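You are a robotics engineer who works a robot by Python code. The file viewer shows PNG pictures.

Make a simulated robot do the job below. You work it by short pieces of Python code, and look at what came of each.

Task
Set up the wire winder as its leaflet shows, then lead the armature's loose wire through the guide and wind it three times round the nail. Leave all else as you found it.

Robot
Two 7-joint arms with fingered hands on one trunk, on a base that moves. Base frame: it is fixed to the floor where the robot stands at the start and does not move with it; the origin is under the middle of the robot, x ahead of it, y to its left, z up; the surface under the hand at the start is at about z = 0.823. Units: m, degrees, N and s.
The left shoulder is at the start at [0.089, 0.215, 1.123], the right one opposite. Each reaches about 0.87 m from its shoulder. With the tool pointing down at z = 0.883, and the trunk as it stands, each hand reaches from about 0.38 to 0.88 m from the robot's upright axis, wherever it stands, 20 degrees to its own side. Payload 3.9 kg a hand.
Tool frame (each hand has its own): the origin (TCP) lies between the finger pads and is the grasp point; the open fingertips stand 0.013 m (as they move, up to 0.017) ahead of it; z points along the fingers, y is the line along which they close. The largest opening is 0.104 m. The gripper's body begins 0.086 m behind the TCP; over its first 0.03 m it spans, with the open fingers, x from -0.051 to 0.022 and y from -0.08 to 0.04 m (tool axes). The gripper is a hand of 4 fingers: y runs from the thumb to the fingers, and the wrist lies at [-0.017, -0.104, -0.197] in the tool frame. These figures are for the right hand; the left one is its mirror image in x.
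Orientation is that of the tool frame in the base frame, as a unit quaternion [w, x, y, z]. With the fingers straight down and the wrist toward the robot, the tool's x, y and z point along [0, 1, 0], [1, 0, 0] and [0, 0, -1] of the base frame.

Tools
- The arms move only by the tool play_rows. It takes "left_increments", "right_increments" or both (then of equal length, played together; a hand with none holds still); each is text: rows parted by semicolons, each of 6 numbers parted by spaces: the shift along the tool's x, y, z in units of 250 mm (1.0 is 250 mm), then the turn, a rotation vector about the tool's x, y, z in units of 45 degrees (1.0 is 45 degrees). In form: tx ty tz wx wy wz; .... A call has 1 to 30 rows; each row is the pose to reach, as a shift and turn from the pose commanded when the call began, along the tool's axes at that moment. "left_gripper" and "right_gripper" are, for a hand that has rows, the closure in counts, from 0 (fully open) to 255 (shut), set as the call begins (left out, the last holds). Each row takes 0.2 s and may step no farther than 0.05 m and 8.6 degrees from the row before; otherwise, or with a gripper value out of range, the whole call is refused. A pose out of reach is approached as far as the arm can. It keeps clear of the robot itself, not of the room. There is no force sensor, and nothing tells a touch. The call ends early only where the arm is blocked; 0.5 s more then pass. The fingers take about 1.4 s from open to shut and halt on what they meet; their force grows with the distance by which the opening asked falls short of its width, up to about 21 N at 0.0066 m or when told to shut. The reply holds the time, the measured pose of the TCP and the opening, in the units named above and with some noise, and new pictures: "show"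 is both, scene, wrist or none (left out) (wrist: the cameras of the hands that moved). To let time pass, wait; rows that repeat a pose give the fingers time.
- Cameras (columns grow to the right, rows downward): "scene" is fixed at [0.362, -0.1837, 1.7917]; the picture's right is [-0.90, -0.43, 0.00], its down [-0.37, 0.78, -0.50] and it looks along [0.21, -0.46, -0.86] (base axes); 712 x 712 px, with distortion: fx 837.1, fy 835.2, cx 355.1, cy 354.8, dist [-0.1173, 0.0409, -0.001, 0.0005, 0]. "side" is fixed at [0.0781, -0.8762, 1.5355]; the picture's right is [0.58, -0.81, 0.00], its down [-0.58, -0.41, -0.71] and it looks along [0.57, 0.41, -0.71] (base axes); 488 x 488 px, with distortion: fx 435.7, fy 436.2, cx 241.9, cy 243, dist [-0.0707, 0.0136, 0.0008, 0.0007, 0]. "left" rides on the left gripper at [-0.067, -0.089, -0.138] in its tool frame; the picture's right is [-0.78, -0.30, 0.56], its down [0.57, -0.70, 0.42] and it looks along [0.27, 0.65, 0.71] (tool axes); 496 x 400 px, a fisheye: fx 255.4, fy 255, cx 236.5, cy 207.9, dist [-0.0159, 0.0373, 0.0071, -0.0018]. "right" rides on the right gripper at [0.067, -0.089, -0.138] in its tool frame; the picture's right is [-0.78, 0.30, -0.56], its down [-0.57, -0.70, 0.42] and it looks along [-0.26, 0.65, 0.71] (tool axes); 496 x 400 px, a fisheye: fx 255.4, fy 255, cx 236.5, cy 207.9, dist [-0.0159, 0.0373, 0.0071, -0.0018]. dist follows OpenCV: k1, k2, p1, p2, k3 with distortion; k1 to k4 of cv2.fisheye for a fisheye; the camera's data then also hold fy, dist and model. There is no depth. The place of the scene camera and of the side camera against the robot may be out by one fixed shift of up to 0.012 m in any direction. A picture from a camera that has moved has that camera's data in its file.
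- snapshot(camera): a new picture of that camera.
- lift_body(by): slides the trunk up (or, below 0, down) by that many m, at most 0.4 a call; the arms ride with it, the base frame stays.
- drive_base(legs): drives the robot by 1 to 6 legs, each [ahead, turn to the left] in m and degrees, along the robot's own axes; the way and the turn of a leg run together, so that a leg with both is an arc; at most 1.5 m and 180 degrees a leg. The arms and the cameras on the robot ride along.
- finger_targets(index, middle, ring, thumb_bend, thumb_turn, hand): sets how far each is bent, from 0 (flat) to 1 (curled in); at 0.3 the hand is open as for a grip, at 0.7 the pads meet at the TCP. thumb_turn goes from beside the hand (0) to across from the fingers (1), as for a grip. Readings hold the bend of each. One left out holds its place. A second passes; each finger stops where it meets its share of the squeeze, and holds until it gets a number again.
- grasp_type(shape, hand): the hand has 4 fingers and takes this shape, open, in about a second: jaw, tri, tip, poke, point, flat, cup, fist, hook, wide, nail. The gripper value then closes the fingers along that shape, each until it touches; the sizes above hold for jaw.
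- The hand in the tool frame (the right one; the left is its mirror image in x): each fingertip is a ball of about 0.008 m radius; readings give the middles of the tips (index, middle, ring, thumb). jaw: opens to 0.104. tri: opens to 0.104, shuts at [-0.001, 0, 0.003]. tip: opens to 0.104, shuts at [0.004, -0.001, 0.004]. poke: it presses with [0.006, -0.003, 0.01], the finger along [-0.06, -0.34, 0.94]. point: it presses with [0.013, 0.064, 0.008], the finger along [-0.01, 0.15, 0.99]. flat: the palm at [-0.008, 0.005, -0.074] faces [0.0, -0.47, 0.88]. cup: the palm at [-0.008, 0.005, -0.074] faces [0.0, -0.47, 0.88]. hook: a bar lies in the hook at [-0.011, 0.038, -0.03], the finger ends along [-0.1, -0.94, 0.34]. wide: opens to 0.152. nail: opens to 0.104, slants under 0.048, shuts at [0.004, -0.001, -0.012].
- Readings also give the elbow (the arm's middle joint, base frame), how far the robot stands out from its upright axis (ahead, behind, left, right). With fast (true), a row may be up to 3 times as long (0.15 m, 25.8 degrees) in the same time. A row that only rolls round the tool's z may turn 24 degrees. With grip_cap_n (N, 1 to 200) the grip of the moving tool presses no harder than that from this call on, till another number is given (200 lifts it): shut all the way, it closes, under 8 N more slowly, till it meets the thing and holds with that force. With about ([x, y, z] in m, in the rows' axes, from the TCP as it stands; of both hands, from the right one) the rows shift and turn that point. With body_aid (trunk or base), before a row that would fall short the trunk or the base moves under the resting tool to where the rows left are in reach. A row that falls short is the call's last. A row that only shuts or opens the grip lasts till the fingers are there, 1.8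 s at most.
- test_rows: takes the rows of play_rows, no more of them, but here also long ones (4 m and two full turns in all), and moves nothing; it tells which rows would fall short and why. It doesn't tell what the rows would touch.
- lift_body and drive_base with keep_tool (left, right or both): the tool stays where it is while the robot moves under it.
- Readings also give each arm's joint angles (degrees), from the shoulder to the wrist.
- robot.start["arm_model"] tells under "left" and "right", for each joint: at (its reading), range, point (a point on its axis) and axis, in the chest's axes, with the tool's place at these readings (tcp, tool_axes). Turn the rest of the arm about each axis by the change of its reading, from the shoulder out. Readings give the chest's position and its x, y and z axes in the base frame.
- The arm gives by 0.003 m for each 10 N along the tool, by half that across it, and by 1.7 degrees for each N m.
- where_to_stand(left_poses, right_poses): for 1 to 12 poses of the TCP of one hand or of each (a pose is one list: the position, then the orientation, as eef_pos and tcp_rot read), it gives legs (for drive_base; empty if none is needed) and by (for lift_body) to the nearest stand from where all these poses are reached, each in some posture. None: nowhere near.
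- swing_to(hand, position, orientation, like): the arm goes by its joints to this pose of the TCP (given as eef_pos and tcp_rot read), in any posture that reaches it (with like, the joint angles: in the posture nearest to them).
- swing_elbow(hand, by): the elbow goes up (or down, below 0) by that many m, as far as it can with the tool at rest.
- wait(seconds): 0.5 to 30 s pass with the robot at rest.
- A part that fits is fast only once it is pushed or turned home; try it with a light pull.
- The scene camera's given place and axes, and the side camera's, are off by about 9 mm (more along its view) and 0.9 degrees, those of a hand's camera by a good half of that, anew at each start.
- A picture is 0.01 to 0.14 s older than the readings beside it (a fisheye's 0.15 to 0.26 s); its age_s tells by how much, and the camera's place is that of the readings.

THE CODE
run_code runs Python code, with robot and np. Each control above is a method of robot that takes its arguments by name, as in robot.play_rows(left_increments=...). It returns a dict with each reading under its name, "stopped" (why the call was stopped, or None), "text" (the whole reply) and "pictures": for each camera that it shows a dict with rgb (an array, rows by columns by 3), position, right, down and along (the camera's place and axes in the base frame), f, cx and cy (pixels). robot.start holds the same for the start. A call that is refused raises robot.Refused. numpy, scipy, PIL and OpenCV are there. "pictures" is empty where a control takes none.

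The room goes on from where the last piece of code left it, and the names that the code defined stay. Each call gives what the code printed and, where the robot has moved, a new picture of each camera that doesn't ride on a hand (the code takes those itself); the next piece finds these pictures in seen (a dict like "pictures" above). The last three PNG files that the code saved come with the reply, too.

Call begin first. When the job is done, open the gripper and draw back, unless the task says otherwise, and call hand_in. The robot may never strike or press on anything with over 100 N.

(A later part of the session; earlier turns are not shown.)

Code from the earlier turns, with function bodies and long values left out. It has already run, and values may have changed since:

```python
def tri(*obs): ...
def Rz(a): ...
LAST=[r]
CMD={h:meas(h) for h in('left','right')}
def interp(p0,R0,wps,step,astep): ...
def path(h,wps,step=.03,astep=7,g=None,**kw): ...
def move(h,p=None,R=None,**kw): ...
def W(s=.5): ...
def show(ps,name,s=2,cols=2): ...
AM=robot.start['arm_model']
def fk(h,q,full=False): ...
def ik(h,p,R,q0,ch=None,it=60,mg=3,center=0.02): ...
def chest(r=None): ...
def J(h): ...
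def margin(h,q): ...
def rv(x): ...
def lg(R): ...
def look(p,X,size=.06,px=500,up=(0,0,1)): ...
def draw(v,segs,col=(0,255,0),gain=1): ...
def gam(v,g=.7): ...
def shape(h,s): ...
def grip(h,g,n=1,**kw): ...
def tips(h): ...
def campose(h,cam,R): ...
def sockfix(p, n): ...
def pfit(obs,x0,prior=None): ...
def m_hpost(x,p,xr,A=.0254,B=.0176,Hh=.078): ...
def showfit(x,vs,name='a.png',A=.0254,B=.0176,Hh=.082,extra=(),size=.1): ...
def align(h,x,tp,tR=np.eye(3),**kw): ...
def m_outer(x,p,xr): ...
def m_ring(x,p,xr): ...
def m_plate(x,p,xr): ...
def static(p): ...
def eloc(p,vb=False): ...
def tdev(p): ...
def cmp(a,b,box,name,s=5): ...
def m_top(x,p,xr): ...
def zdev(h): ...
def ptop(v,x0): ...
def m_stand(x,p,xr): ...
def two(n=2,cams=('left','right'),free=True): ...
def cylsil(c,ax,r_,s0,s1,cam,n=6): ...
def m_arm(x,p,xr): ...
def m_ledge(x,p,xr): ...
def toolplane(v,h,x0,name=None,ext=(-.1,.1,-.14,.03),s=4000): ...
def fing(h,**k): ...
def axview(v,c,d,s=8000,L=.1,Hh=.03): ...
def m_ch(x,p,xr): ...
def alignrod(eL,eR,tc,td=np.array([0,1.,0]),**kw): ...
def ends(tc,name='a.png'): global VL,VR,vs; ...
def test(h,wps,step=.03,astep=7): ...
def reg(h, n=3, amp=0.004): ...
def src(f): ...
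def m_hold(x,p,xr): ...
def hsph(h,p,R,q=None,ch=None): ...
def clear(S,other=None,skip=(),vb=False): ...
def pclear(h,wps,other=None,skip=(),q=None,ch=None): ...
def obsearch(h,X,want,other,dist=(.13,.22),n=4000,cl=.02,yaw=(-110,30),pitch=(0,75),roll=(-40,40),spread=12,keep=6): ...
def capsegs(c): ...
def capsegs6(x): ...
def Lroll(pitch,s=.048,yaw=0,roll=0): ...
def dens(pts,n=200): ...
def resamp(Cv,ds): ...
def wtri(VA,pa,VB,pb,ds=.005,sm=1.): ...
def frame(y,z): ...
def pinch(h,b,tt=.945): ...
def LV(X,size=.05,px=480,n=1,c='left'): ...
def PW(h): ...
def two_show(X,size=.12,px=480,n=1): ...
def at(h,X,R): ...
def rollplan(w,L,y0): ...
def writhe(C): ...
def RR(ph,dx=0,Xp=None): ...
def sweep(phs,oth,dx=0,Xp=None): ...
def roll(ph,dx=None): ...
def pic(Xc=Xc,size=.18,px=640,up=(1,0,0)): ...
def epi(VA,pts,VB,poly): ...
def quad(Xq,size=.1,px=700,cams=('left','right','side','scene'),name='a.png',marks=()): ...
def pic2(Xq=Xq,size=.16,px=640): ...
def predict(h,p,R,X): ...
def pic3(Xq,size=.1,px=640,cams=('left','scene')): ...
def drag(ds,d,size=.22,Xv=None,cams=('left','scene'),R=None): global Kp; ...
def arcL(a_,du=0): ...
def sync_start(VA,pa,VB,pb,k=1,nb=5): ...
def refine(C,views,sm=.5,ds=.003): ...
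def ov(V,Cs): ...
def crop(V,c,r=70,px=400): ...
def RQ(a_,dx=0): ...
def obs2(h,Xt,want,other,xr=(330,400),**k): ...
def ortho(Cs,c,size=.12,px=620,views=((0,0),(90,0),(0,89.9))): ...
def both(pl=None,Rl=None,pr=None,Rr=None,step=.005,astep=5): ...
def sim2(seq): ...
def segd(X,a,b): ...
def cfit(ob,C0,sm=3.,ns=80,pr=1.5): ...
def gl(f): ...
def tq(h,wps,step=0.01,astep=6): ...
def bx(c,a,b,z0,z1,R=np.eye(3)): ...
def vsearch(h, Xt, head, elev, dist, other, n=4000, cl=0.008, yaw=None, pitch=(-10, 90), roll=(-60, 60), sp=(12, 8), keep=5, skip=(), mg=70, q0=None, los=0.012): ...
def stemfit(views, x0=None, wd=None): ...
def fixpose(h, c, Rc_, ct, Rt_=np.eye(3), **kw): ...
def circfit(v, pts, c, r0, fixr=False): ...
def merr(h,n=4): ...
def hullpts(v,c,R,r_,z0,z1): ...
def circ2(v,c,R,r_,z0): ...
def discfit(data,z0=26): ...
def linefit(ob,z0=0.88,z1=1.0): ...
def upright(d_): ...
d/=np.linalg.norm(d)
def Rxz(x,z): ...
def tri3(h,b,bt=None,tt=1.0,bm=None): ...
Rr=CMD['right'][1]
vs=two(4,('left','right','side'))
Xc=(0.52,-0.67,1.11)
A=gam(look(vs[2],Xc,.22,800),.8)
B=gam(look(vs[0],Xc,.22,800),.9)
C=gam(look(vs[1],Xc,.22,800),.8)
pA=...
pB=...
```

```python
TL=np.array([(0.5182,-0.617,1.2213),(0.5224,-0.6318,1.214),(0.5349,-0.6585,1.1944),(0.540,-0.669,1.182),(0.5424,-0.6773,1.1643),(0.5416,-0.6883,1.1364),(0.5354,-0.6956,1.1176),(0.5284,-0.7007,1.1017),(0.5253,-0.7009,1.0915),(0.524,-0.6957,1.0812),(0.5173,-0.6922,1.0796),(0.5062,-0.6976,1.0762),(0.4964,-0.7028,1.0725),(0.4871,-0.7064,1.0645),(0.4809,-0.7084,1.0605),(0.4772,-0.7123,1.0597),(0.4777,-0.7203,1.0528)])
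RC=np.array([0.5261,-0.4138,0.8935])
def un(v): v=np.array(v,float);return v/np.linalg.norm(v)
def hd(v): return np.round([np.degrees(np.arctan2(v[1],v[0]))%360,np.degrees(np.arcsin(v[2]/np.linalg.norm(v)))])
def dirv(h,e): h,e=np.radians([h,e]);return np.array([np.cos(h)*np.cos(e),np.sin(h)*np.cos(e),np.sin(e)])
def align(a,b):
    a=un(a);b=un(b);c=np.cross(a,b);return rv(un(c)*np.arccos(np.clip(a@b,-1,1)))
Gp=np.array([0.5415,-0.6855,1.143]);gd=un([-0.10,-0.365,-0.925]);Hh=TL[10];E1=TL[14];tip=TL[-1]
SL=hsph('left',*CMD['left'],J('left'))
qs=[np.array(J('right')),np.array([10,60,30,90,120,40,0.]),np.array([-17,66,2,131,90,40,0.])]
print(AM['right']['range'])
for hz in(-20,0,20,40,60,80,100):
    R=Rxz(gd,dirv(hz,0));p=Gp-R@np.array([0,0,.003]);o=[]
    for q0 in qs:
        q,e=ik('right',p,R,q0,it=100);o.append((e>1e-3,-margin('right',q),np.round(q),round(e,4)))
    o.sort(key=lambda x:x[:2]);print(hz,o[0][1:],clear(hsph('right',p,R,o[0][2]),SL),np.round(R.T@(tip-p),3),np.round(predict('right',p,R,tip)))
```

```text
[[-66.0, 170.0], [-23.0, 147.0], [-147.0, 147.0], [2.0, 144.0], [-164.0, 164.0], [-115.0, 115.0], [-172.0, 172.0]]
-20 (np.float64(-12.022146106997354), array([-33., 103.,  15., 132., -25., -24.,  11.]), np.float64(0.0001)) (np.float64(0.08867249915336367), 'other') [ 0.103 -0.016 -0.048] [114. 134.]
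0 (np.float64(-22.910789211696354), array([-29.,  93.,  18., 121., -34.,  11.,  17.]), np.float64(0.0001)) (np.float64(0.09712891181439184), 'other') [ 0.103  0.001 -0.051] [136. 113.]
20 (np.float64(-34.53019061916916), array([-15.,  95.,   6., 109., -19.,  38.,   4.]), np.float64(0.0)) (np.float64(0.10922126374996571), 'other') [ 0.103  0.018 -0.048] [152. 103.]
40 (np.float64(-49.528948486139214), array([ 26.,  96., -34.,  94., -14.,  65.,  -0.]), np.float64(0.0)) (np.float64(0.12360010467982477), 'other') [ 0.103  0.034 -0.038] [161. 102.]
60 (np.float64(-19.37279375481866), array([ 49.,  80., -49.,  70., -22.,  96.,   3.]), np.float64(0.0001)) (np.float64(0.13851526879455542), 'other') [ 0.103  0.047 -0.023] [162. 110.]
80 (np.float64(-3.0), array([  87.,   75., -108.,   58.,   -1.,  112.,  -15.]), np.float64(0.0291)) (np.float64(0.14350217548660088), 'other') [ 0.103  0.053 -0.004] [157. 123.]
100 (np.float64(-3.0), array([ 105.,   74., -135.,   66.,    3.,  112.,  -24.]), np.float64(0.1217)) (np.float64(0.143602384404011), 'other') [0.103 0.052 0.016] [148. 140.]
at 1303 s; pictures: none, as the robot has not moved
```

```python
res=[]
s0=un(E1-Hh)
for hz in(0,20,40,55):
  Rg=Rxz(gd,dirv(hz,0));pg=Gp-Rg@np.array([0,0,.003])
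  for sh in(160,175):
    for se in(-15,-25):
      for psi in(-90,-60,-40,-20,0,20,40,60,90):
        s1=dirv(sh,se);Q0=align(dirv(sh,hd(s0)[1]),s1)@Rz(sh-hd(s0)[0]);Q=rv(s1*np.radians(psi))@Q0
        o=[]
        for an,off in((tip,[0.015,0,0.004]),(E1,[0,0,0]),(Hh,[0,0,0])):
            t=RC+off-Q@an;p=Q@pg+t;R=Q@Rg
            o.append((clear(hsph('right',p,R))[0],clear(hsph('right',p,R))[1],p,R))
        c=min(o,key=lambda x:x[0])
        if c[0]<0.005: continue
        best_=None
        for q0 in (np.array([-15,95,6,109,-19,38,4.]),np.array([20,60,-20,80,0,40,0.]),np.array([20,60,-20,80,60,40,-60.])):
            q,e=ik('right',o[2][2],o[2][3],q0,it=80)
            if e<1e-3 and(best_ is None or margin('right',q)>best_[0]):best_=(margin('right',q),q)
        if best_ is None: continue
        res.append((round(c[0],3),c[1],hz,sh,se,psi,round(best_[0]),np.round(best_[1]).tolist(),np.round(o[2][2],3).tolist(),hd(o[2][3][:,0]).tolist(),hd(o[2][3][:,2]).tolist(),hd(Q@(tip-E1)).tolist()))
for r in sorted(res,reverse=True)[:40]:print(r)
```

```text
(np.float64(0.025), 'nail', 55, 175, -25, 40, 35, [70.0, 44.0, -70.0, 102.0, -129.0, 59.0, 120.0], [0.555, -0.389, 0.95], [234.0, -37.0], [348.0, -29.0], [216.0, -5.0])
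(np.float64(0.022), 'arm', 55, 160, -25, 40, 30, [80.0, 42.0, -93.0, 114.0, 36.0, -66.0, -18.0], [0.561, -0.398, 0.95], [219.0, -37.0], [333.0, -29.0], [201.0, -5.0])
(np.float64(0.017), 'postL', 40, 175, -25, 40, 31, [71.0, 37.0, -90.0, 113.0, 21.0, -75.0, -27.0], [0.555, -0.389, 0.95], [234.0, -37.0], [337.0, -17.0], [216.0, -5.0])
(np.float64(0.017), 'arm', 55, 175, -15, 40, 50, [72.0, 43.0, -70.0, 93.0, -114.0, 58.0, 110.0], [0.565, -0.39, 0.945], [229.0, -31.0], [348.0, -39.0], [216.0, 3.0])
(np.float64(0.016), 'nail', 40, 160, -15, 20, 30, [21.0, 7.0, -39.0, 110.0, -2.0, -79.0, -67.0], [0.563, -0.414, 0.951], [209.0, -46.0], [337.0, -30.0], [206.0, -11.0])
(np.float64(0.016), 'arm', 55, 160, -15, 40, 41, [71.0, 40.0, -68.0, 92.0, -123.0, 66.0, 127.0], [0.569, -0.401, 0.945], [214.0, -31.0], [333.0, -39.0], [201.0, 3.0])
(np.float64(0.013), 'nail', 40, 160, -25, 20, 27, [55.0, 42.0, -79.0, 117.0, 6.0, -70.0, -19.0], [0.553, -0.41, 0.956], [219.0, -52.0], [337.0, -20.0], [207.0, -18.0])
(np.float64(0.013), 'nail', 20, 160, -25, 20, 25, [46.0, 23.0, -73.0, 103.0, -12.0, -90.0, -25.0], [0.553, -0.409, 0.956], [219.0, -52.0], [320.0, -9.0], [207.0, -18.0])
(np.float64(0.013), 'arm', 0, 175, -25, 20, 28, [36.0, 15.0, -69.0, 94.0, -32.0, -87.0, -35.0], [0.551, -0.402, 0.955], [234.0, -52.0], [320.0, 3.0], [222.0, -18.0])
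(np.float64(0.012), 'nail', 55, 160, -15, 20, 40, [69.0, 56.0, -73.0, 104.0, -120.0, 39.0, 131.0], [0.563, -0.415, 0.951], [209.0, -46.0], [353.0, -38.0], [206.0, -11.0])
(np.float64(0.012), 'arm', 20, 160, -15, 20, 28, [64.0, 32.0, -83.0, 107.0, 14.0, -87.0, -12.0], [0.563, -0.413, 0.95], [209.0, -46.0], [319.0, -18.0], [206.0, -11.0])
(np.float64(0.01), 'nail', 55, 175, -15, 20, 45, [72.0, 58.0, -80.0, 99.0, -92.0, 28.0, 96.0], [0.562, -0.405, 0.951], [224.0, -46.0], [8.0, -38.0], [221.0, -11.0])
(np.float64(0.01), 'nail', 20, 175, -15, 20, 31, [61.0, 39.0, -83.0, 113.0, 11.0, -75.0, -22.0], [0.561, -0.404, 0.95], [224.0, -46.0], [334.0, -18.0], [221.0, -11.0])
(np.float64(0.01), 'arm', 40, 160, -25, 40, 28, [70.0, 30.0, -86.0, 105.0, 24.0, -87.0, -21.0], [0.561, -0.397, 0.95], [219.0, -37.0], [322.0, -17.0], [201.0, -5.0])
(np.float64(0.009), 'nail', 40, 175, -15, 20, 34, [68.0, 52.0, -70.0, 106.0, -130.0, 47.0, 129.0], [0.561, -0.404, 0.951], [224.0, -46.0], [352.0, -30.0], [221.0, -11.0])
(np.float64(0.009), 'arm', 40, 175, -15, 40, 33, [87.0, 39.0, -100.0, 111.0, 42.0, -63.0, -23.0], [0.564, -0.389, 0.944], [229.0, -31.0], [336.0, -26.0], [216.0, 3.0])
(np.float64(0.007), 'nail', 0, 160, -25, 0, 32, [28.0, 14.0, -62.0, 98.0, -40.0, -83.0, -23.0], [0.547, -0.424, 0.957], [209.0, -67.0], [314.0, -6.0], [210.0, -31.0])
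(np.float64(0.006), 'arm', 0, 160, -25, 20, 17, [40.0, 6.0, -68.0, 82.0, -32.0, -98.0, -29.0], [0.554, -0.409, 0.955], [219.0, -52.0], [305.0, 3.0], [207.0, -18.0])
(np.float64(0.005), 'nail', 55, 175, -15, -20, 51, [29.0, 53.0, -53.0, 93.0, -21.0, 34.0, 3.0], [0.56, -0.438, 0.948], [179.0, -67.0], [38.0, -19.0], [218.0, -38.0])
(np.float64(0.005), 'arm', 40, 160, -15, 40, 39, [81.0, 34.0, -92.0, 105.0, 42.0, -76.0, -18.0], [0.569, -0.4, 0.944], [214.0, -31.0], [321.0, -26.0], [201.0, 3.0])
(np.float64(0.005), 'arm', 20, 175, -25, 40, 21, [55.0, 21.0, -82.0, 98.0, -3.0, -94.0, -35.0], [0.555, -0.388, 0.949], [234.0, -37.0], [325.0, -1.0], [216.0, -5.0])
at 1303 s; pictures: none, as the robot has not moved
```

```python
res=[]
for hz in(40,60,80,100,120,140,160):
  Rg=Rxz(-gd,dirv(hz,0));pg=Gp-Rg@np.array([0,0,.003])
  bb=None
  for q0 in (np.array([0,30,0,100,60,0,0.]),np.array([20,60,-20,80,0,40,0.]),np.array([0,30,0,100,120,40,0.])):
      q,e=ik('right',pg,Rg,q0,it=80)
      if e<1e-3 and(bb is None or margin('right',q)>bb[0]):bb=(round(margin('right',q)),np.round(q))
  print(hz,bb,np.round(Rg.T@(tip-pg),3),np.round(predict('right',pg,Rg,tip)),np.round(predict('right',pg,Rg,Hh)))
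  for sh in(160,175):
    for se in(-15,-25):
      for psi in(-20,0,20,40,60):
        s1=dirv(sh,se);Q0=align(dirv(sh,hd(s0)[1]),s1)@Rz(sh-hd(s0)[0]);Q=rv(s1*np.radians(psi))@Q0
        o=[]
        for an,off in((tip,[0.015,0,0.004]),(E1,[0,0,0]),(Hh,[0,0,0])):
            t=RC+off-Q@an;p=Q@pg+t;R=Q@Rg
            o.append((clear(hsph('right',p,R))[0],clear(hsph('right',p,R))[1],p,R))
        c=min(o,key=lambda x:x[0])
        if c[0]<0.005: continue
        best_=None
        for q0 in (np.array([0,30,0,100,60,0,0.]),np.array([20,60,-20,80,0,40,0.]),np.array([0,30,0,100,120,40,0.])):
            q,e=ik('right',o[0][2],o[0][3],q0,it=80)
            if e<1e-3 and(best_ is None or margin('right',q)>best_[0]):best_=(margin('right',q),q)
        if best_ is None: continue
        res.append((float(round(c[0],3)),c[1],hz,sh,se,psi,round(best_[0]),np.round(best_[1]).tolist(),np.round(o[2][2],3).tolist(),hd(o[2][3][:,0]).tolist(),hd(o[2][3][:,2]).tolist(),hd(Q@(tip-E1)).tolist()))
for r in sorted(res,reverse=True)[:40]:print(r)
```

```text
40 (5, array([  1.,   5.,   8., 139.,  10., -57.,  67.])) [-0.103 -0.034 -0.038] [362. 341.] [294. 320.]
60 (11, array([ -9.,  55.,  14., 133.,  53., -38.,  84.])) [-0.103 -0.047 -0.023] [344. 359.] [286. 321.]
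80 (29, array([-12., 118., -12., 113.,  41.,  28., 134.])) [-0.103 -0.053 -0.004] [323. 367.] [280. 318.]
100 (38, array([ 20.,  70.,   3.,  95., 126., -69.,  34.])) [-0.103 -0.052  0.016] [305. 366.] [277. 312.]
120 (22, array([ 43.,  64., -13.,  72., 133., -93.,  26.])) [-0.103 -0.045  0.033] [292. 358.] [276. 304.]
140 None [-0.103 -0.032  0.046] [285. 346.] [277. 296.]
160 None [-0.103 -0.016  0.054] [283. 332.] [281. 288.]
(0.02, 'nail', 40, 175, -25, 40, 9, [35.0, -14.0, -40.0, 65.0, 90.0, 96.0, -61.0], [0.555, -0.389, 0.95], [54.0, 37.0], [337.0, -17.0], [216.0, -5.0])
(0.019, 'nail', 120, 175, -25, 40, 24, [31.0, 1.0, -23.0, 97.0, 6.0, -82.0, 78.0], [0.557, -0.392, 0.951], [54.0, 37.0], [79.0, -51.0], [216.0, -5.0])
(0.017, 'arm', 40, 175, -15, 40, 10, [42.0, -13.0, -48.0, 42.0, -69.0, -97.0, 134.0], [0.564, -0.389, 0.944], [49.0, 31.0], [336.0, -26.0], [216.0, 3.0])
(0.016, 'arm', 60, 160, -15, 40, 10, [37.0, -13.0, -28.0, 76.0, 111.0, 96.0, -77.0], [0.57, -0.401, 0.945], [34.0, 31.0], [337.0, -42.0], [201.0, 3.0])
(0.015, 'arm', 120, 175, -25, 60, 18, [38.0, -5.0, -28.0, 84.0, -13.0, -91.0, 82.0], [0.563, -0.38, 0.941], [51.0, 21.0], [63.0, -68.0], [208.0, 6.0])
(0.015, 'arm', 100, 175, -25, 60, 15, [32.0, -8.0, -21.0, 93.0, 143.0, 87.0, -109.0], [0.562, -0.379, 0.941], [51.0, 21.0], [13.0, -64.0], [208.0, 6.0])
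(0.015, 'arm', 80, 175, -25, 60, 15, [32.0, -8.0, -33.0, 87.0, 120.0, 87.0, -95.0], [0.562, -0.378, 0.941], [51.0, 21.0], [347.0, -48.0], [208.0, 6.0])
(0.014, 'postL', 60, 175, -25, 60, 10, [36.0, -13.0, -40.0, 69.0, 99.0, 92.0, -80.0], [0.561, -0.378, 0.94], [51.0, 21.0], [334.0, -29.0], [208.0, 6.0])
(0.014, 'nail', 100, 175, -15, 40, 20, [32.0, -3.0, -28.0, 90.0, -13.0, -83.0, 87.0], [0.566, -0.392, 0.945], [49.0, 31.0], [58.0, -59.0], [216.0, 3.0])
(0.014, 'nail', 100, 160, -15, 40, 17, [32.0, -6.0, -27.0, 86.0, -23.0, -88.0, 98.0], [0.57, -0.403, 0.945], [34.0, 31.0], [43.0, -59.0], [201.0, 3.0])
(0.014, 'nail', 60, 160, -25, 40, 10, [34.0, -13.0, -33.0, 77.0, 103.0, 96.0, -72.0], [0.561, -0.398, 0.95], [39.0, 37.0], [338.0, -32.0], [201.0, -5.0])
(0.013, 'postL', 40, 160, -25, 40, 3, [53.0, -20.0, -34.0, 38.0, 98.0, 111.0, -53.0], [0.561, -0.397, 0.95], [39.0, 37.0], [322.0, -17.0], [201.0, -5.0])
(0.013, 'nail', 120, 160, -25, 40, 21, [29.0, -2.0, -24.0, 97.0, -7.0, -85.0, 90.0], [0.562, -0.4, 0.951], [39.0, 37.0], [64.0, -51.0], [201.0, -5.0])
(0.012, 'nail', 80, 160, -15, 40, 14, [32.0, -9.0, -21.0, 91.0, 132.0, 90.0, -90.0], [0.57, -0.402, 0.945], [34.0, 31.0], [4.0, -55.0], [201.0, 3.0])
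(0.012, 'arm', 120, 160, -25, 60, 14, [40.0, -9.0, -25.0, 79.0, -21.0, -95.0, 92.0], [0.571, -0.391, 0.941], [36.0, 21.0], [48.0, -68.0], [193.0, 6.0])
(0.012, 'arm', 100, 160, -25, 60, 12, [37.0, -11.0, -19.0, 86.0, 133.0, 95.0, -99.0], [0.57, -0.39, 0.941], [36.0, 21.0], [358.0, -64.0], [193.0, 6.0])
(0.012, 'arm', 80, 160, -25, 60, 9, [40.0, -14.0, -28.0, 74.0, 114.0, 98.0, -88.0], [0.57, -0.389, 0.941], [36.0, 21.0], [332.0, -48.0], [193.0, 6.0])
(0.011, 'postL', 40, 160, -15, 40, 5, [62.0, -18.0, -76.0, 17.0, -20.0, -109.0, 148.0], [0.569, -0.4, 0.944], [34.0, 31.0], [321.0, -26.0], [201.0, 3.0])
(0.011, 'nail', 60, 175, -15, 40, 15, [30.0, -8.0, -33.0, 88.0, 118.0, 85.0, -84.0], [0.565, -0.39, 0.945], [49.0, 31.0], [352.0, -42.0], [216.0, 3.0])
(0.011, 'arm', 60, 160, -25, 60, 5, [58.0, -18.0, -63.0, 21.0, -39.0, -107.0, 134.0], [0.569, -0.388, 0.94], [36.0, 21.0], [319.0, -29.0], [193.0, 6.0])
(0.01, 'postR', 120, 175, -25, 20, 41, [29.0, 22.0, -26.0, 103.0, 37.0, -63.0, 82.0], [0.554, -0.406, 0.957], [54.0, 52.0], [88.0, -33.0], [222.0, -18.0])
(0.01, 'arm', 120, 175, -15, 40, 25, [38.0, 2.0, -20.0, 88.0, 15.0, -87.0, 79.0], [0.567, -0.392, 0.945], [49.0, 31.0], [91.0, -51.0], [216.0, 3.0])
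(0.009, 'arm', 140, 175, -25, 60, 20, [45.0, 1.0, -22.0, 81.0, 14.0, -95.0, 78.0], [0.564, -0.38, 0.941], [51.0, 21.0], [102.0, -59.0], [208.0, 6.0])
(0.009, 'arm', 140, 160, -25, 60, 18, [43.0, -4.0, -18.0, 81.0, 2.0, -97.0, 87.0], [0.571, -0.391, 0.941], [36.0, 21.0], [87.0, -59.0], [193.0, 6.0])
(0.008, 'nail', 80, 175, -15, 40, 17, [28.0, -6.0, -21.0, 97.0, 143.0, 81.0, -100.0], [0.565, -0.391, 0.945], [49.0, 31.0], [19.0, -55.0], [216.0, 3.0])
(0.008, 'arm', 140, 175, -25, 40, 46, [92.0, 51.0, -101.0, 96.0, 89.0, -29.0, 103.0], [0.558, -0.392, 0.951], [54.0, 37.0], [104.0, -41.0], [216.0, -5.0])
(0.007, 'postR', 140, 160, -25, 40, 29, [34.0, 7.0, -18.0, 95.0, 23.0, -86.0, 85.0], [0.563, -0.401, 0.951], [39.0, 37.0], [89.0, -41.0], [201.0, -5.0])
(0.007, 'postR', 100, 175, -15, 20, 24, [25.0, 1.0, -21.0, 100.0, 4.0, -72.0, 84.0], [0.563, -0.407, 0.951], [44.0, 46.0], [71.0, -40.0], [221.0, -11.0])
(0.006, 'arm', 120, 175, -15, 60, 17, [45.0, -6.0, -24.0, 74.0, -4.0, -94.0, 81.0], [0.571, -0.381, 0.935], [49.0, 15.0], [90.0, -70.0], [209.0, 14.0])
(0.006, 'arm', 100, 175, -15, 60, 14, [40.0, -9.0, -32.0, 73.0, -27.0, -90.0, 88.0], [0.57, -0.38, 0.935], [49.0, 15.0], [22.0, -73.0], [209.0, 14.0])
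(0.006, 'arm', 80, 175, -15, 60, 13, [36.0, -10.0, -27.0, 82.0, 128.0, 90.0, -101.0], [0.569, -0.379, 0.934], [49.0, 15.0], [345.0, -58.0], [209.0, 14.0])
(0.005, 'postR', 120, 160, -25, 20, 27, [20.0, 4.0, -19.0, 106.0, 12.0, -70.0, 85.0], [0.555, -0.414, 0.957], [39.0, 52.0], [73.0, -33.0], [207.0, -18.0])
(0.005, 'arm', 60, 175, -15, 60, 10, [38.0, -13.0, -36.0, 69.0, 107.0, 92.0, -87.0], [0.569, -0.378, 0.934], [49.0, 15.0], [331.0, -38.0], [209.0, 14.0])
at 1303 s; pictures: none, as the robot has not moved
```

```python
Gp=np.array([0.5423,-0.6815,1.154]);gd=un([-0.03,-0.37,-0.93])
Rg=Rxz(-gd,dirv(105,0));pg=Gp-Rg@np.array([0,0,.002])
def slerp(Ra,Rb,t): return rv(lg(Rb@Ra.T)*t)@Ra
Rr=CMD['right'][1]
wps=[(np.array([0.48,-0.73,1.28]),slerp(Rr,Rg,.3)),(np.array([0.55,-0.77,1.24]),slerp(Rr,Rg,.75)),(pg-0.06*Rg[:,2],Rg)]
print(tq('right',wps,step=.02));print(pclear('right',wps,SL))
print(wps[-1][0],np.degrees(np.linalg.norm(lg(Rg@Rr.T))))
# distance of hand spheres to the tail along the way
TD=dens(TL,60)
mn=[]
for p,R in interp(*CMD['right'],wps,.02,6):
    S=hsph('right',p,R);mn.append((np.linalg.norm(S[:,None,:3]-TD[None],axis=2)-S[:,3:]).min())
print(np.round(mn,3))
```

```text
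every row is in reach
(np.float64(0.123), 'other', 'margin', 3, 'err', np.float64(0.001), array([-63., 144.,  16.,  66.,  43.,  80., 145.]))
[ 0.5601 -0.7369  1.1755] 103.14945059892574
[0.06  0.062 0.067 0.074 0.082 0.091 0.101 0.098 0.095 0.093 0.092 0.091 0.092 0.093 0.095 0.083 0.072 0.061 0.05  0.04 ]
at 1303 s; pictures: scene, side
```

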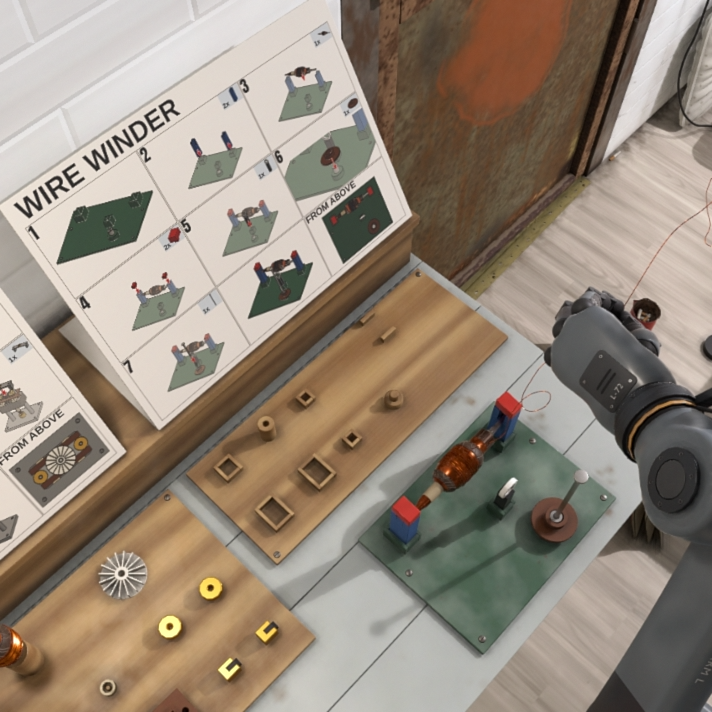

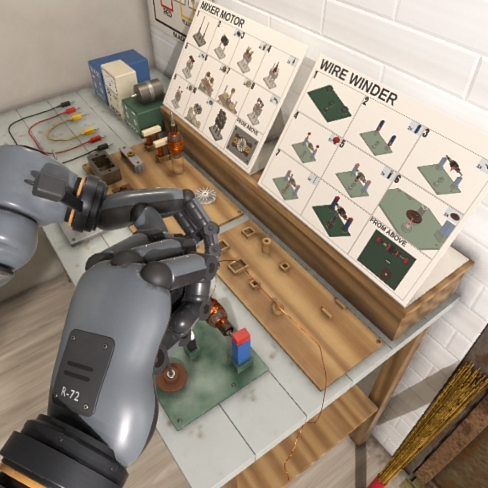

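```python
wps=[(np.array([0.46,-0.72,1.29]),Rr),(np.array([0.50,-0.84,1.27]),Rr)]
print(tq('right',wps,step=.02))
for hz in(90,100,105):
  Rg_=Rxz(-gd,dirv(hz,0))
  for back in (0,.06,.14):
    q,e=ik('right',Gp-back*Rg_[:,2],Rg_,np.array([20,70,3,95,126,-69,34.]),it=100);print(hz,back,np.round(q),round(e,4))
```

```text
every row is in reach
90 0 [  9.  63.  14. 109. 111. -59.  41.] 0.0
90 0.06 [ 12.  63.  19. 100. 114. -69.  37.] 0.0
90 0.14 [ 20.  66.  21.  84. 117. -80.  31.] 0.0
100 0 [ 20.  60.  11.  99. 116. -74.  36.] 0.0
100 0.06 [ 26.  62.  11.  86. 118. -81.  32.] 0.0
100 0.14 [ 40.  66.   6.  64. 119. -92.  24.] 0.0
105 0 [ 25.  60.   8.  93. 118. -80.  34.] 0.0
105 0.06 [ 33.  62.   7.  79. 120. -87.  29.] 0.0
105 0.14 [ 53.  64.  -2.  50. 118. -99.  19.] 0.0001
at 1303 s; pictures: scene, side
```

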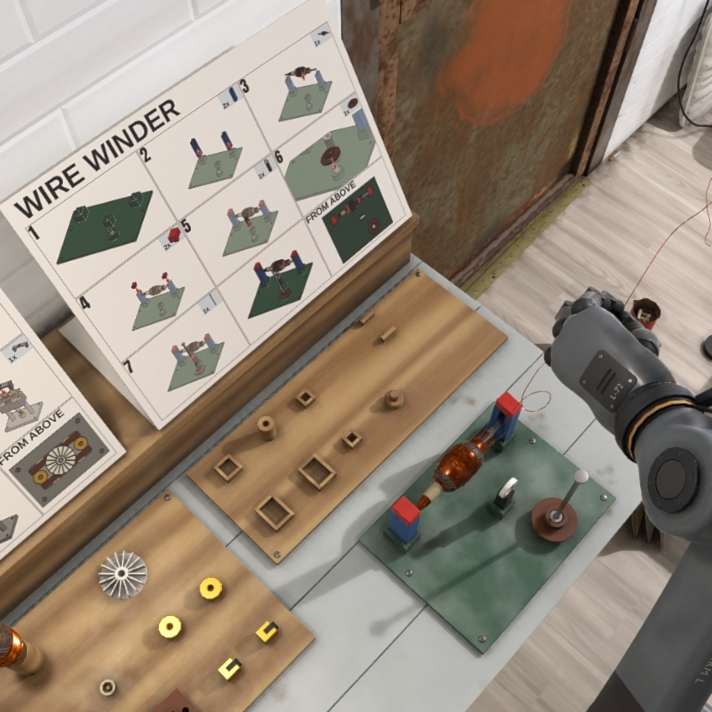

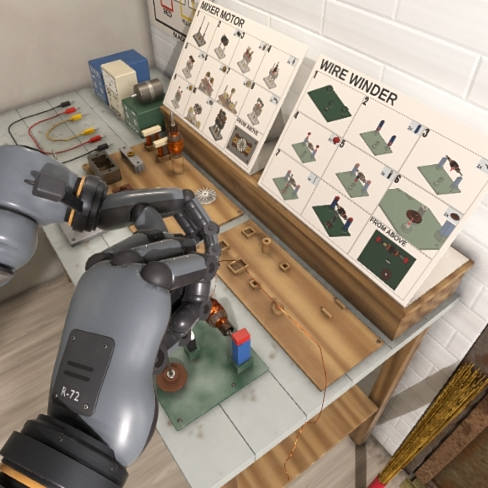

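```python
path('right',wps,step=.025)
shape('right','tri');grip('right',178,1)
q0=np.array(J('right'));print(q0)
Rg=Rxz(-gd,dirv(102,0));pg=Gp-Rg@np.array([0,0,.002])
p1=pg-0.15*Rg[:,2]
q1,e=ik('right',p1,Rg,np.array([40,66,6,64,119,-92,24.]),it=100);print(q1.round(),p1)
c,Cc=chest()
for t in np.linspace(0,1,9):
    P_,RR=fk('right',q0+(q1-q0)*t)[:2];P_=c+Cc@P_;RR=Cc@RR;S=hsph('right',P_,RR)
    print(P_.round(3),round((np.linalg.norm(S[:,None,:3]-TD[None],axis=2)-S[:,3:]).min(),3),clear(S,SL))
```

```text
[-45.7  84.   45.2 103.5   7.3  35.3  68.4]
[ 49.  65.   3.  54. 117. -98.  21.] [ 0.5778 -0.8192  1.2076]
[ 0.5   -0.838  1.271] 0.173 (np.float64(0.31502085507896543), 'other')
[ 0.53  -0.954  1.317] 0.289 (np.float64(0.4050499080177617), 'other')
[ 0.539 -1.059  1.313] 0.325 (np.float64(0.4297920476646813), 'bench')
[ 0.548 -1.125  1.267] 0.354 (np.float64(0.4040559271577242), 'leaf')
[ 0.566 -1.134  1.203] 0.362 (np.float64(0.34894736522781755), 'bench')
[ 0.591 -1.087  1.152] 0.35 (np.float64(0.29786870220186523), 'bench')
[ 0.61  -1.001  1.135] 0.291 (np.float64(0.27091149854072305), 'leaf')
[ 0.607 -0.903  1.158] 0.201 (np.float64(0.26752364507544213), 'leaf')
[ 0.578 -0.819  1.208] 0.13 (np.float64(0.2835068649391407), 'other')
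at 1309 s; pictures: scene, side
```

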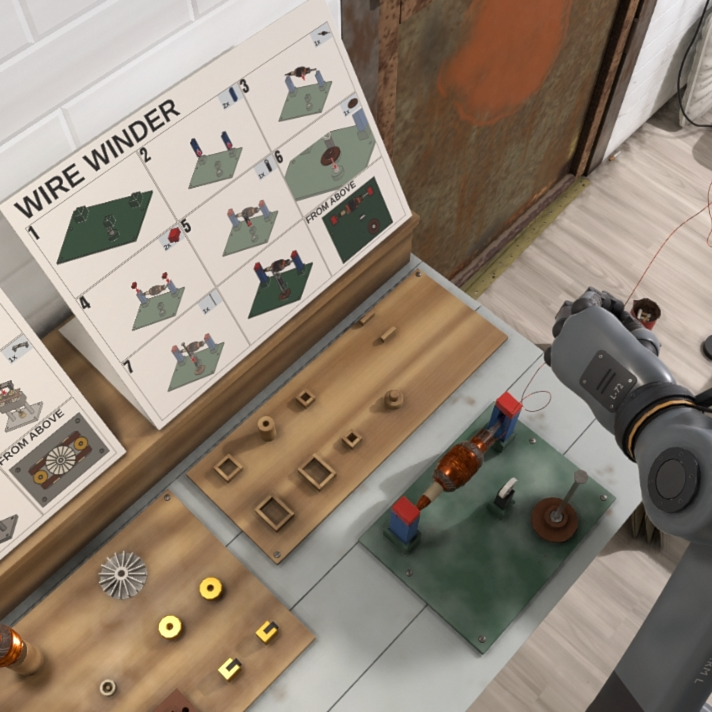

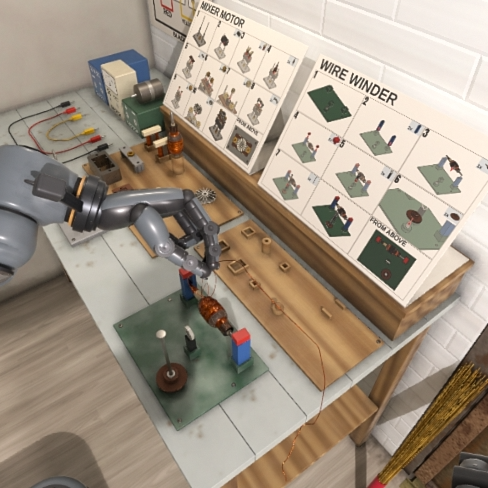

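```python
def fkw(h,q):
    c,Cc=chest();P_,RR=fk(h,q)[:2];return c+Cc@P_,Cc@RR
wp=[fkw('right',q0+(q1-q0)*t) for t in np.linspace(0,1,13)[1:-1]]+[(p1,Rg)]
print(tq('right',wp[:6],step=.04,astep=8))
path('right',wp[:6],step=.04,astep=8);print(J('right'),(q0+(q1-q0)*.5).round())
print(tq('right',wp[6:],step=.04,astep=8))
```

```text
every row is in reach
[-24.1, 99.2, 13.6, 76.9, 56.4, -4.5, 84.4] [  2.  74.  24.  79.  62. -31.  45.]
every row is in reach
at 1312 s; pictures: scene, side
```

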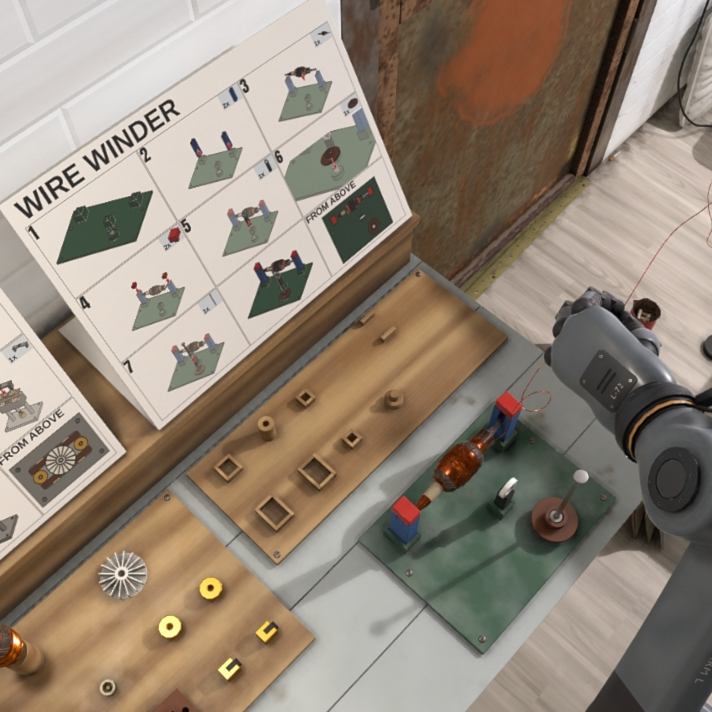

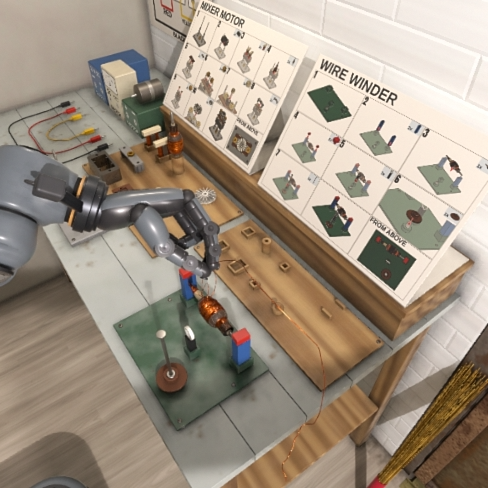

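```python
r=robot.swing_elbow(hand='right',by=-0.13);LAST[0]=r;print(J('right'),r['stopped'])
print(tq('right',wp[6:],step=.04,astep=8))
```

```text
[6.5, 68.8, 27.3, 79.3, 58.1, -36.8, 40.0] None
every row is in reach
at 1314 s; pictures: scene, side
```

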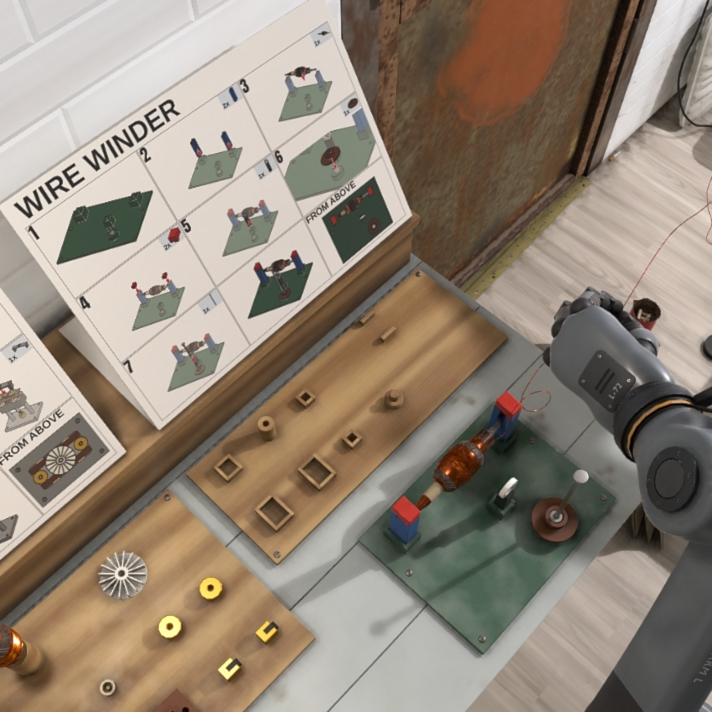

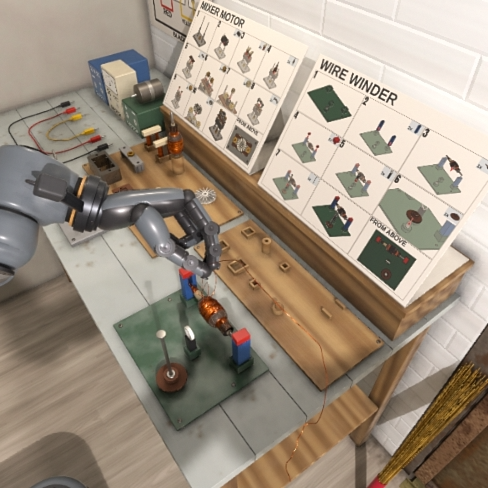

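```python
path('right',wp[6:],step=.04,astep=8);print(J('right'))
move('right',pg-0.045*Rg[:,2],Rg,step=.02);print(J('right'));W(1)
o=quad(Gp,.14,700,cams=('left','right','side'),marks=[Gp,Gp+.02*gd,Gp-.02*gd])
vs=two(2,('right',));show([gam(vs[0],.7)],'b.png',2,1)
```

```text
[48.4, 59.7, 11.7, 55.9, 107.6, -101.3, 23.3]
[27.9, 54.4, 15.3, 88.0, 110.0, -87.1, 34.8]
at 1320 s; pictures: scene, side, a.png, b.png
```

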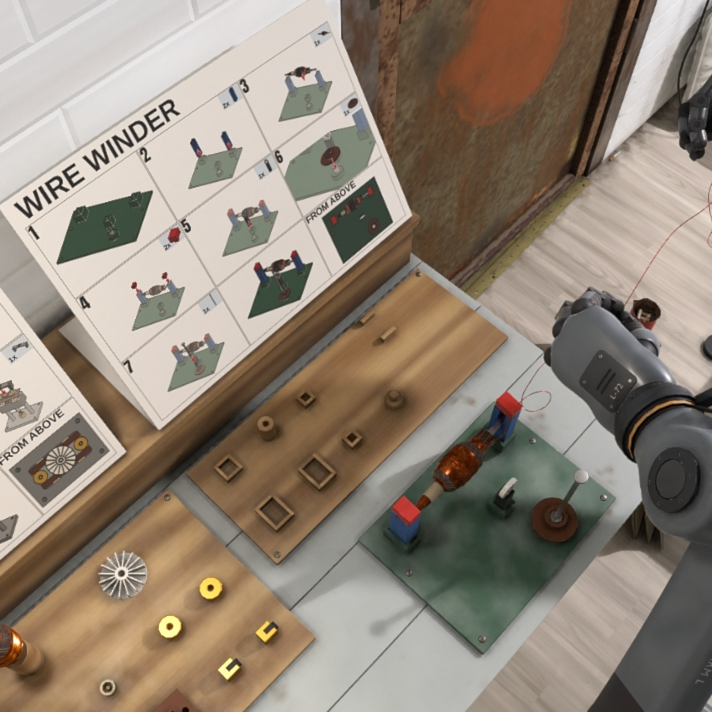

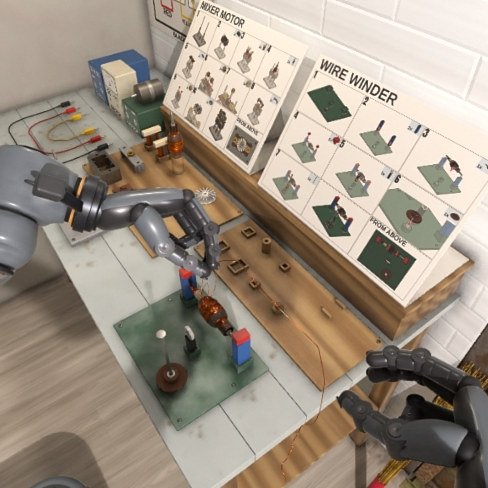

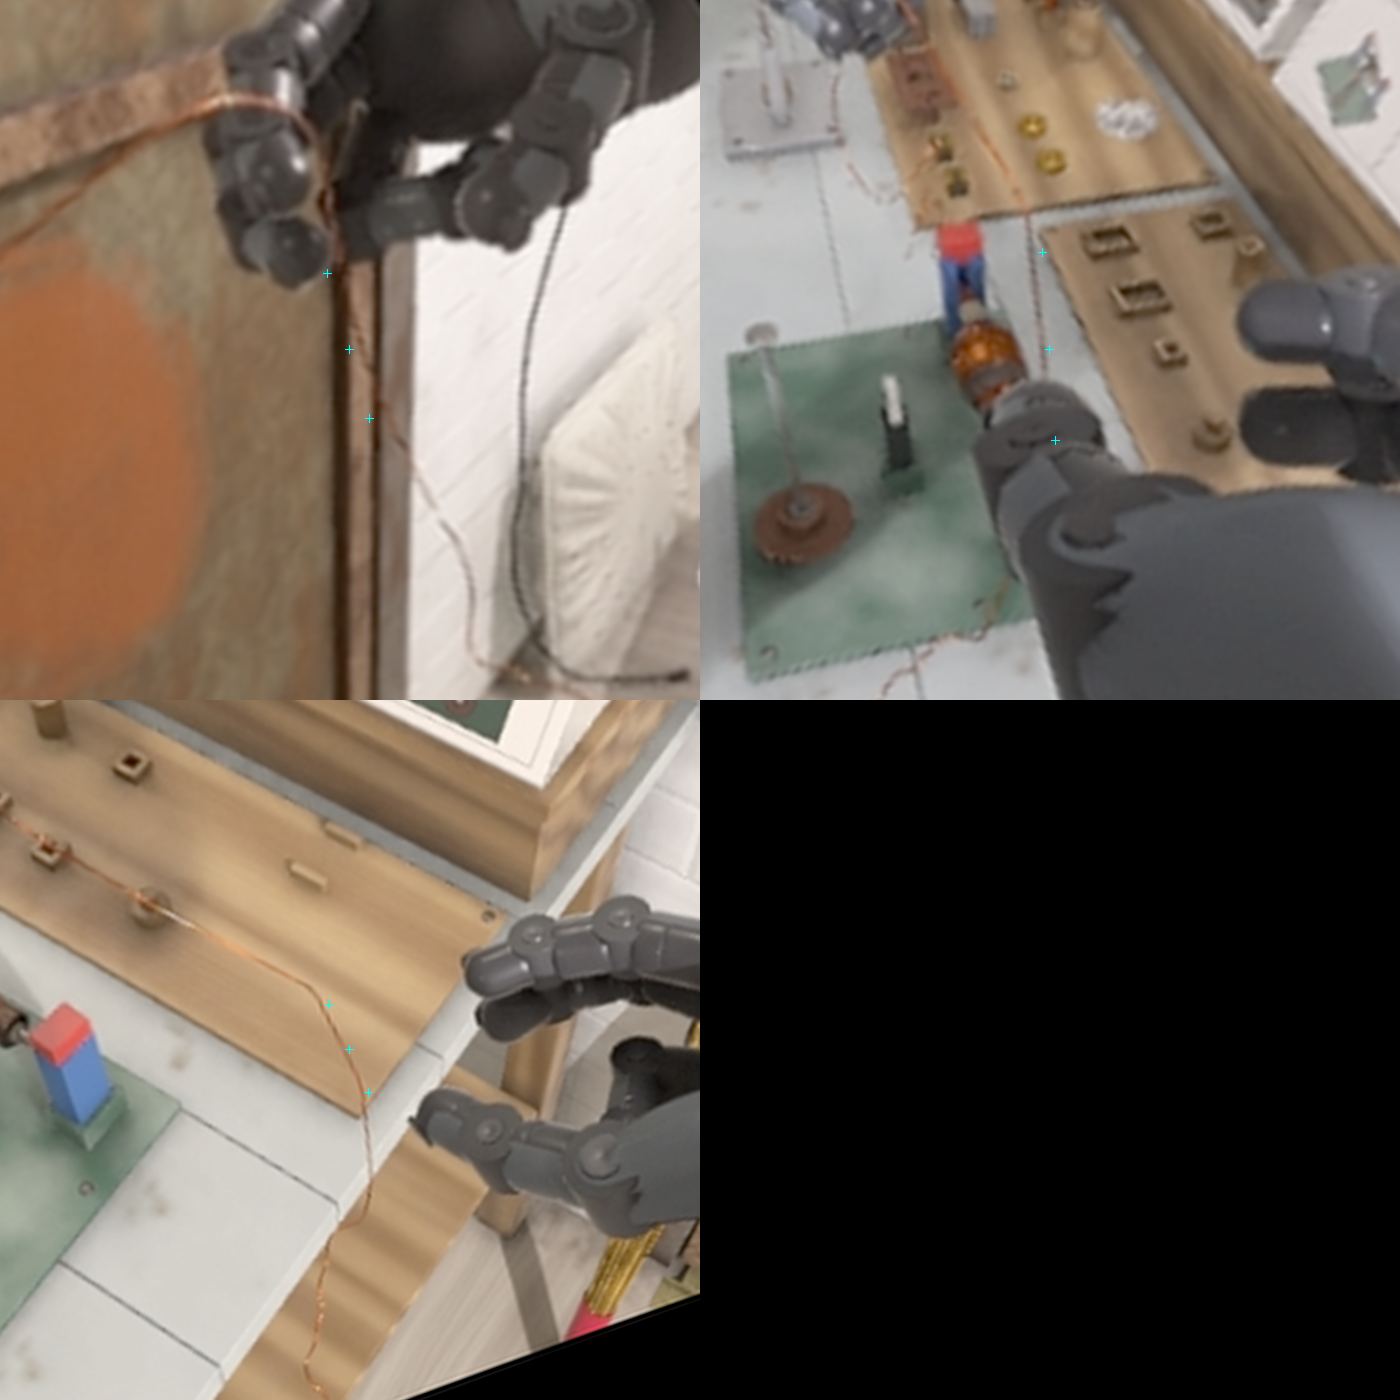

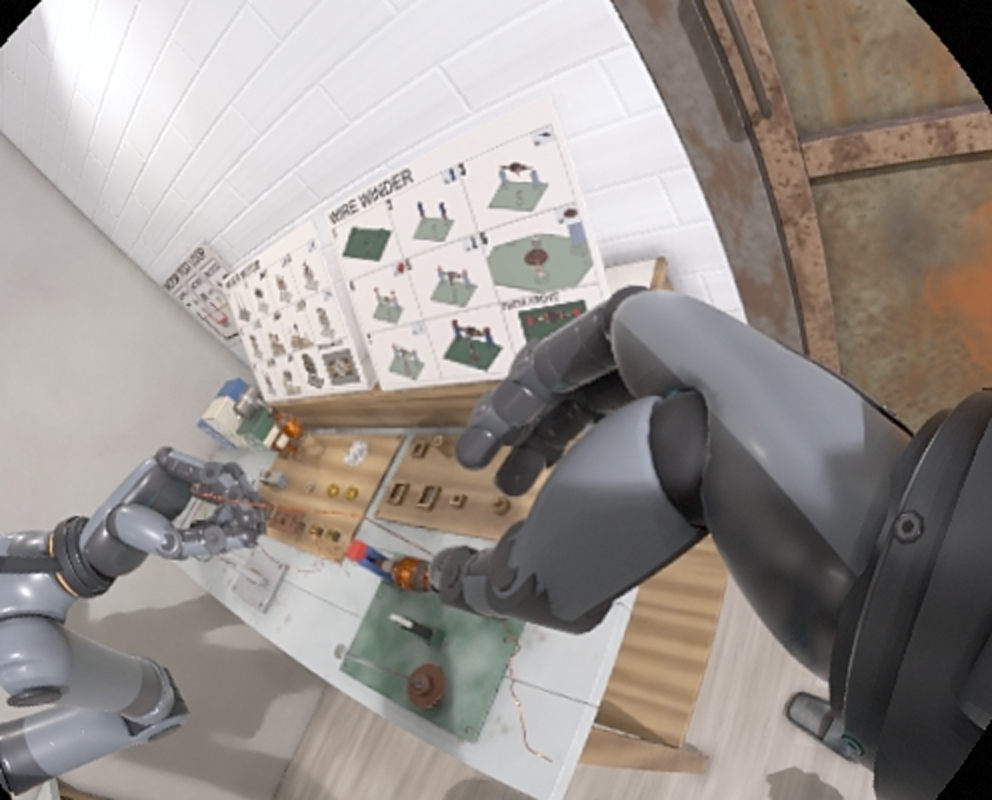

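```python
r=epi(o[1],[(329,220),(333,260),(339,310),(344,360)],o[0],[(325,180),(330,220),(339,273),(350,315),(362,349),(375,385),(390,418),(410,462)])
r2=epi(o[1],[(329,220),(333,260),(339,310),(344,360)],o[2],[(300,282),(316,291),(325,305),(338,328),(349,349),(359,372),(366,393),(370,420)])
```

```text
(329, 220) [((333, 243), [0.5407, -0.6726, 1.1796])]
(333, 260) [((340, 277), [0.5407, -0.6751, 1.172])]
(339, 310) [((350, 315), [0.5408, -0.6791, 1.1626])]
(344, 360) [((362, 350), [0.5406, -0.6837, 1.1535])]
(329, 220) [((318, 293), [0.5409, -0.6715, 1.1788])]
(333, 260) [((329, 312), [0.5406, -0.6756, 1.1723])]
(339, 310) [((342, 335), [0.5406, -0.68, 1.1634])]
(344, 360) [((353, 358), [0.5405, -0.684, 1.1538])]
at 1320 s; pictures: none, as the robot has not moved
```

```python
Gp=np.array([0.5404,-0.6845,1.152]);gd=un([-0.06,-0.39,-0.92])
Rg=Rxz(-gd,dirv(102,0));pg=Gp-Rg@np.array([0,0,.002])
move('right',pg,Rg,step=.01)
tri3('right',.68)
o=quad(Gp,.06,600,cams=('left','right','side'))
t=tips('right');P_=[CMD['right'][0]+Rg@x for x in t[[0,1,3]]]
show([draw(v,[[p] for p in P_]+[[Gp]]) for v in o],'a.png',1,3)
```

```text
tri3 0.68 [[7.4, 10.6, 4.5], [-11.1, 11.2, 3.8], [0.8, -11.4, 2.8]] [0.68, 0.68, 0.95, 0.67, 1.0]
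at 1322 s; pictures: scene, side, a.png
```

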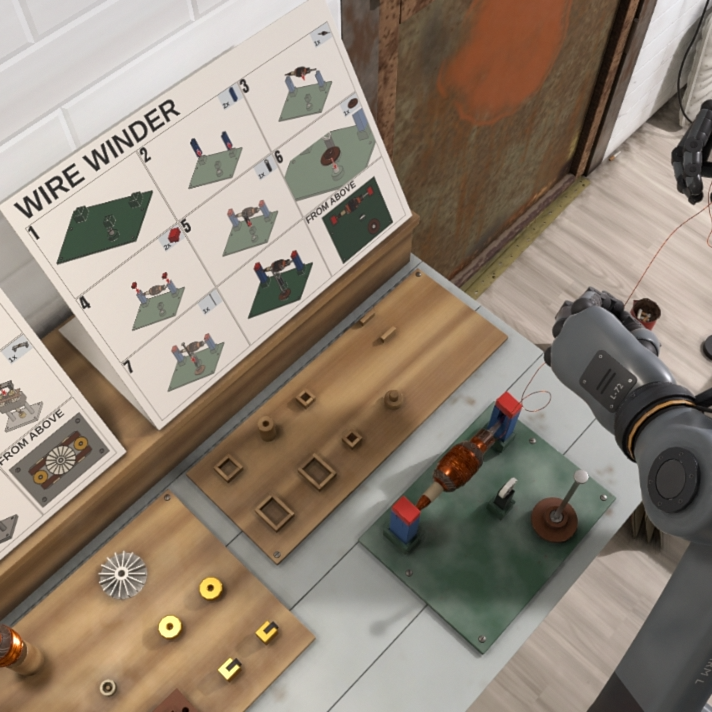

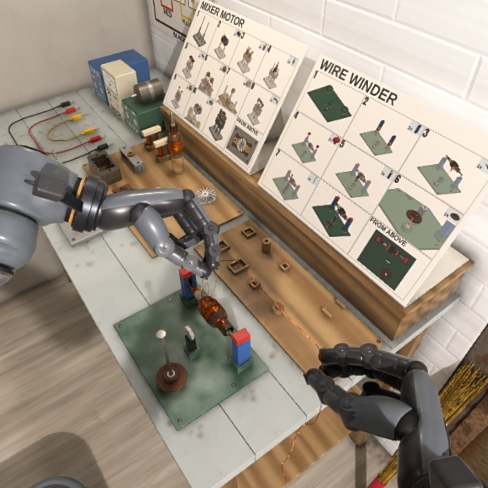

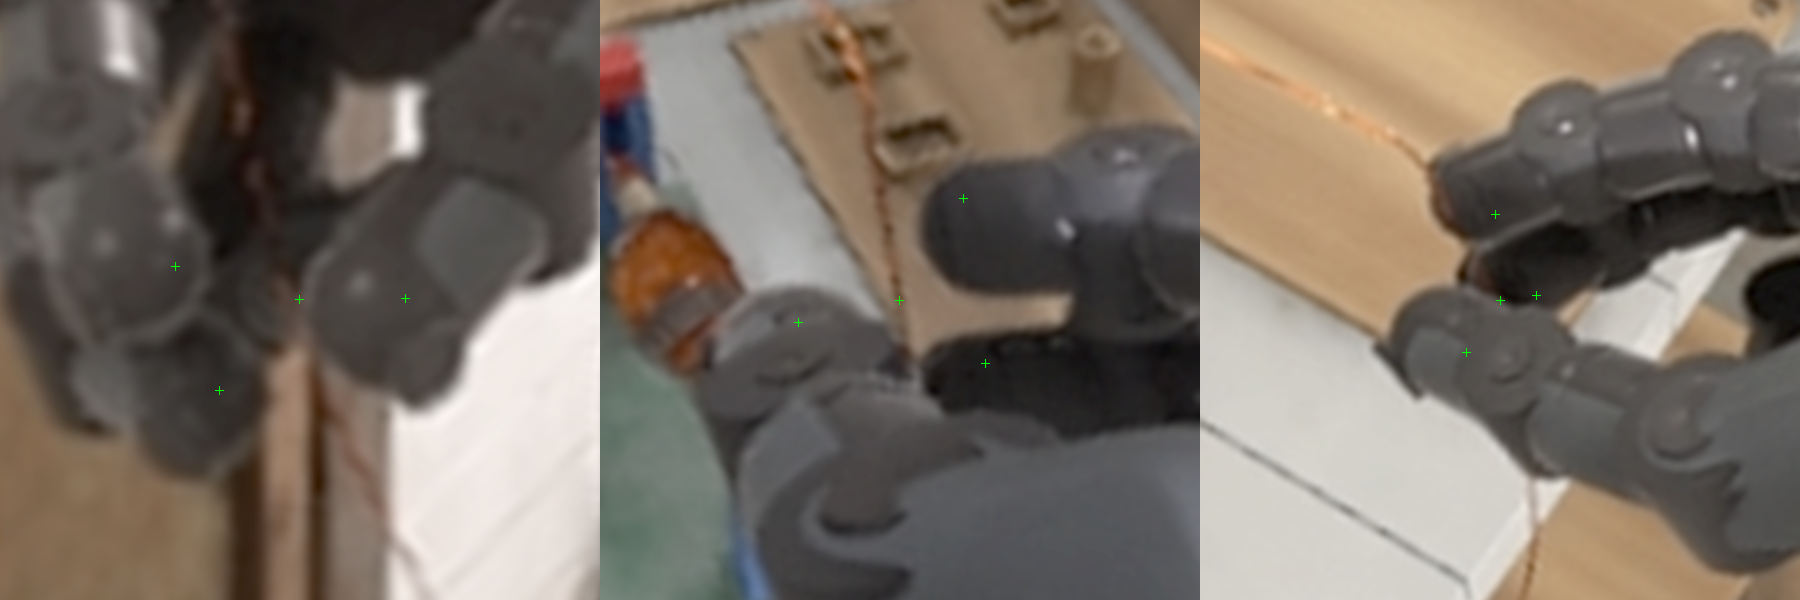

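```python
ims=[]
for b in(.70,.712,.722):
    tri3('right',b)
    vs=two(2,('right','side'));ims+=[gam(look(vs[0],Gp,.09,500),.6),gam(look(vs[1],Gp+[-.02,0,-.03],.18,500),.7)]
show([ims[0],ims[2],ims[4],ims[1],ims[3],ims[5]],'a.png',1,3)
```

```text
tri3 0.7 [[7.0, 8.1, 4.6], [-11.4, 8.1, 3.8], [0.1, -9.4, 2.9]] [0.7, 0.7, 0.95, 0.7, 1.0]
tri3 0.712 [[7.4, 6.3, 3.1], [-10.9, 5.9, 2.7], [0.0, -6.8, 2.6]] [0.71, 0.71, 0.95, 0.7, 1.0]
tri3 0.722 [[6.8, 3.2, 2.5], [-10.4, 3.3, 1.4], [0.2, -7.1, 2.6]] [0.72, 0.72, 0.95, 0.71, 1.0]
at 1325 s; pictures: scene, side, a.png
```

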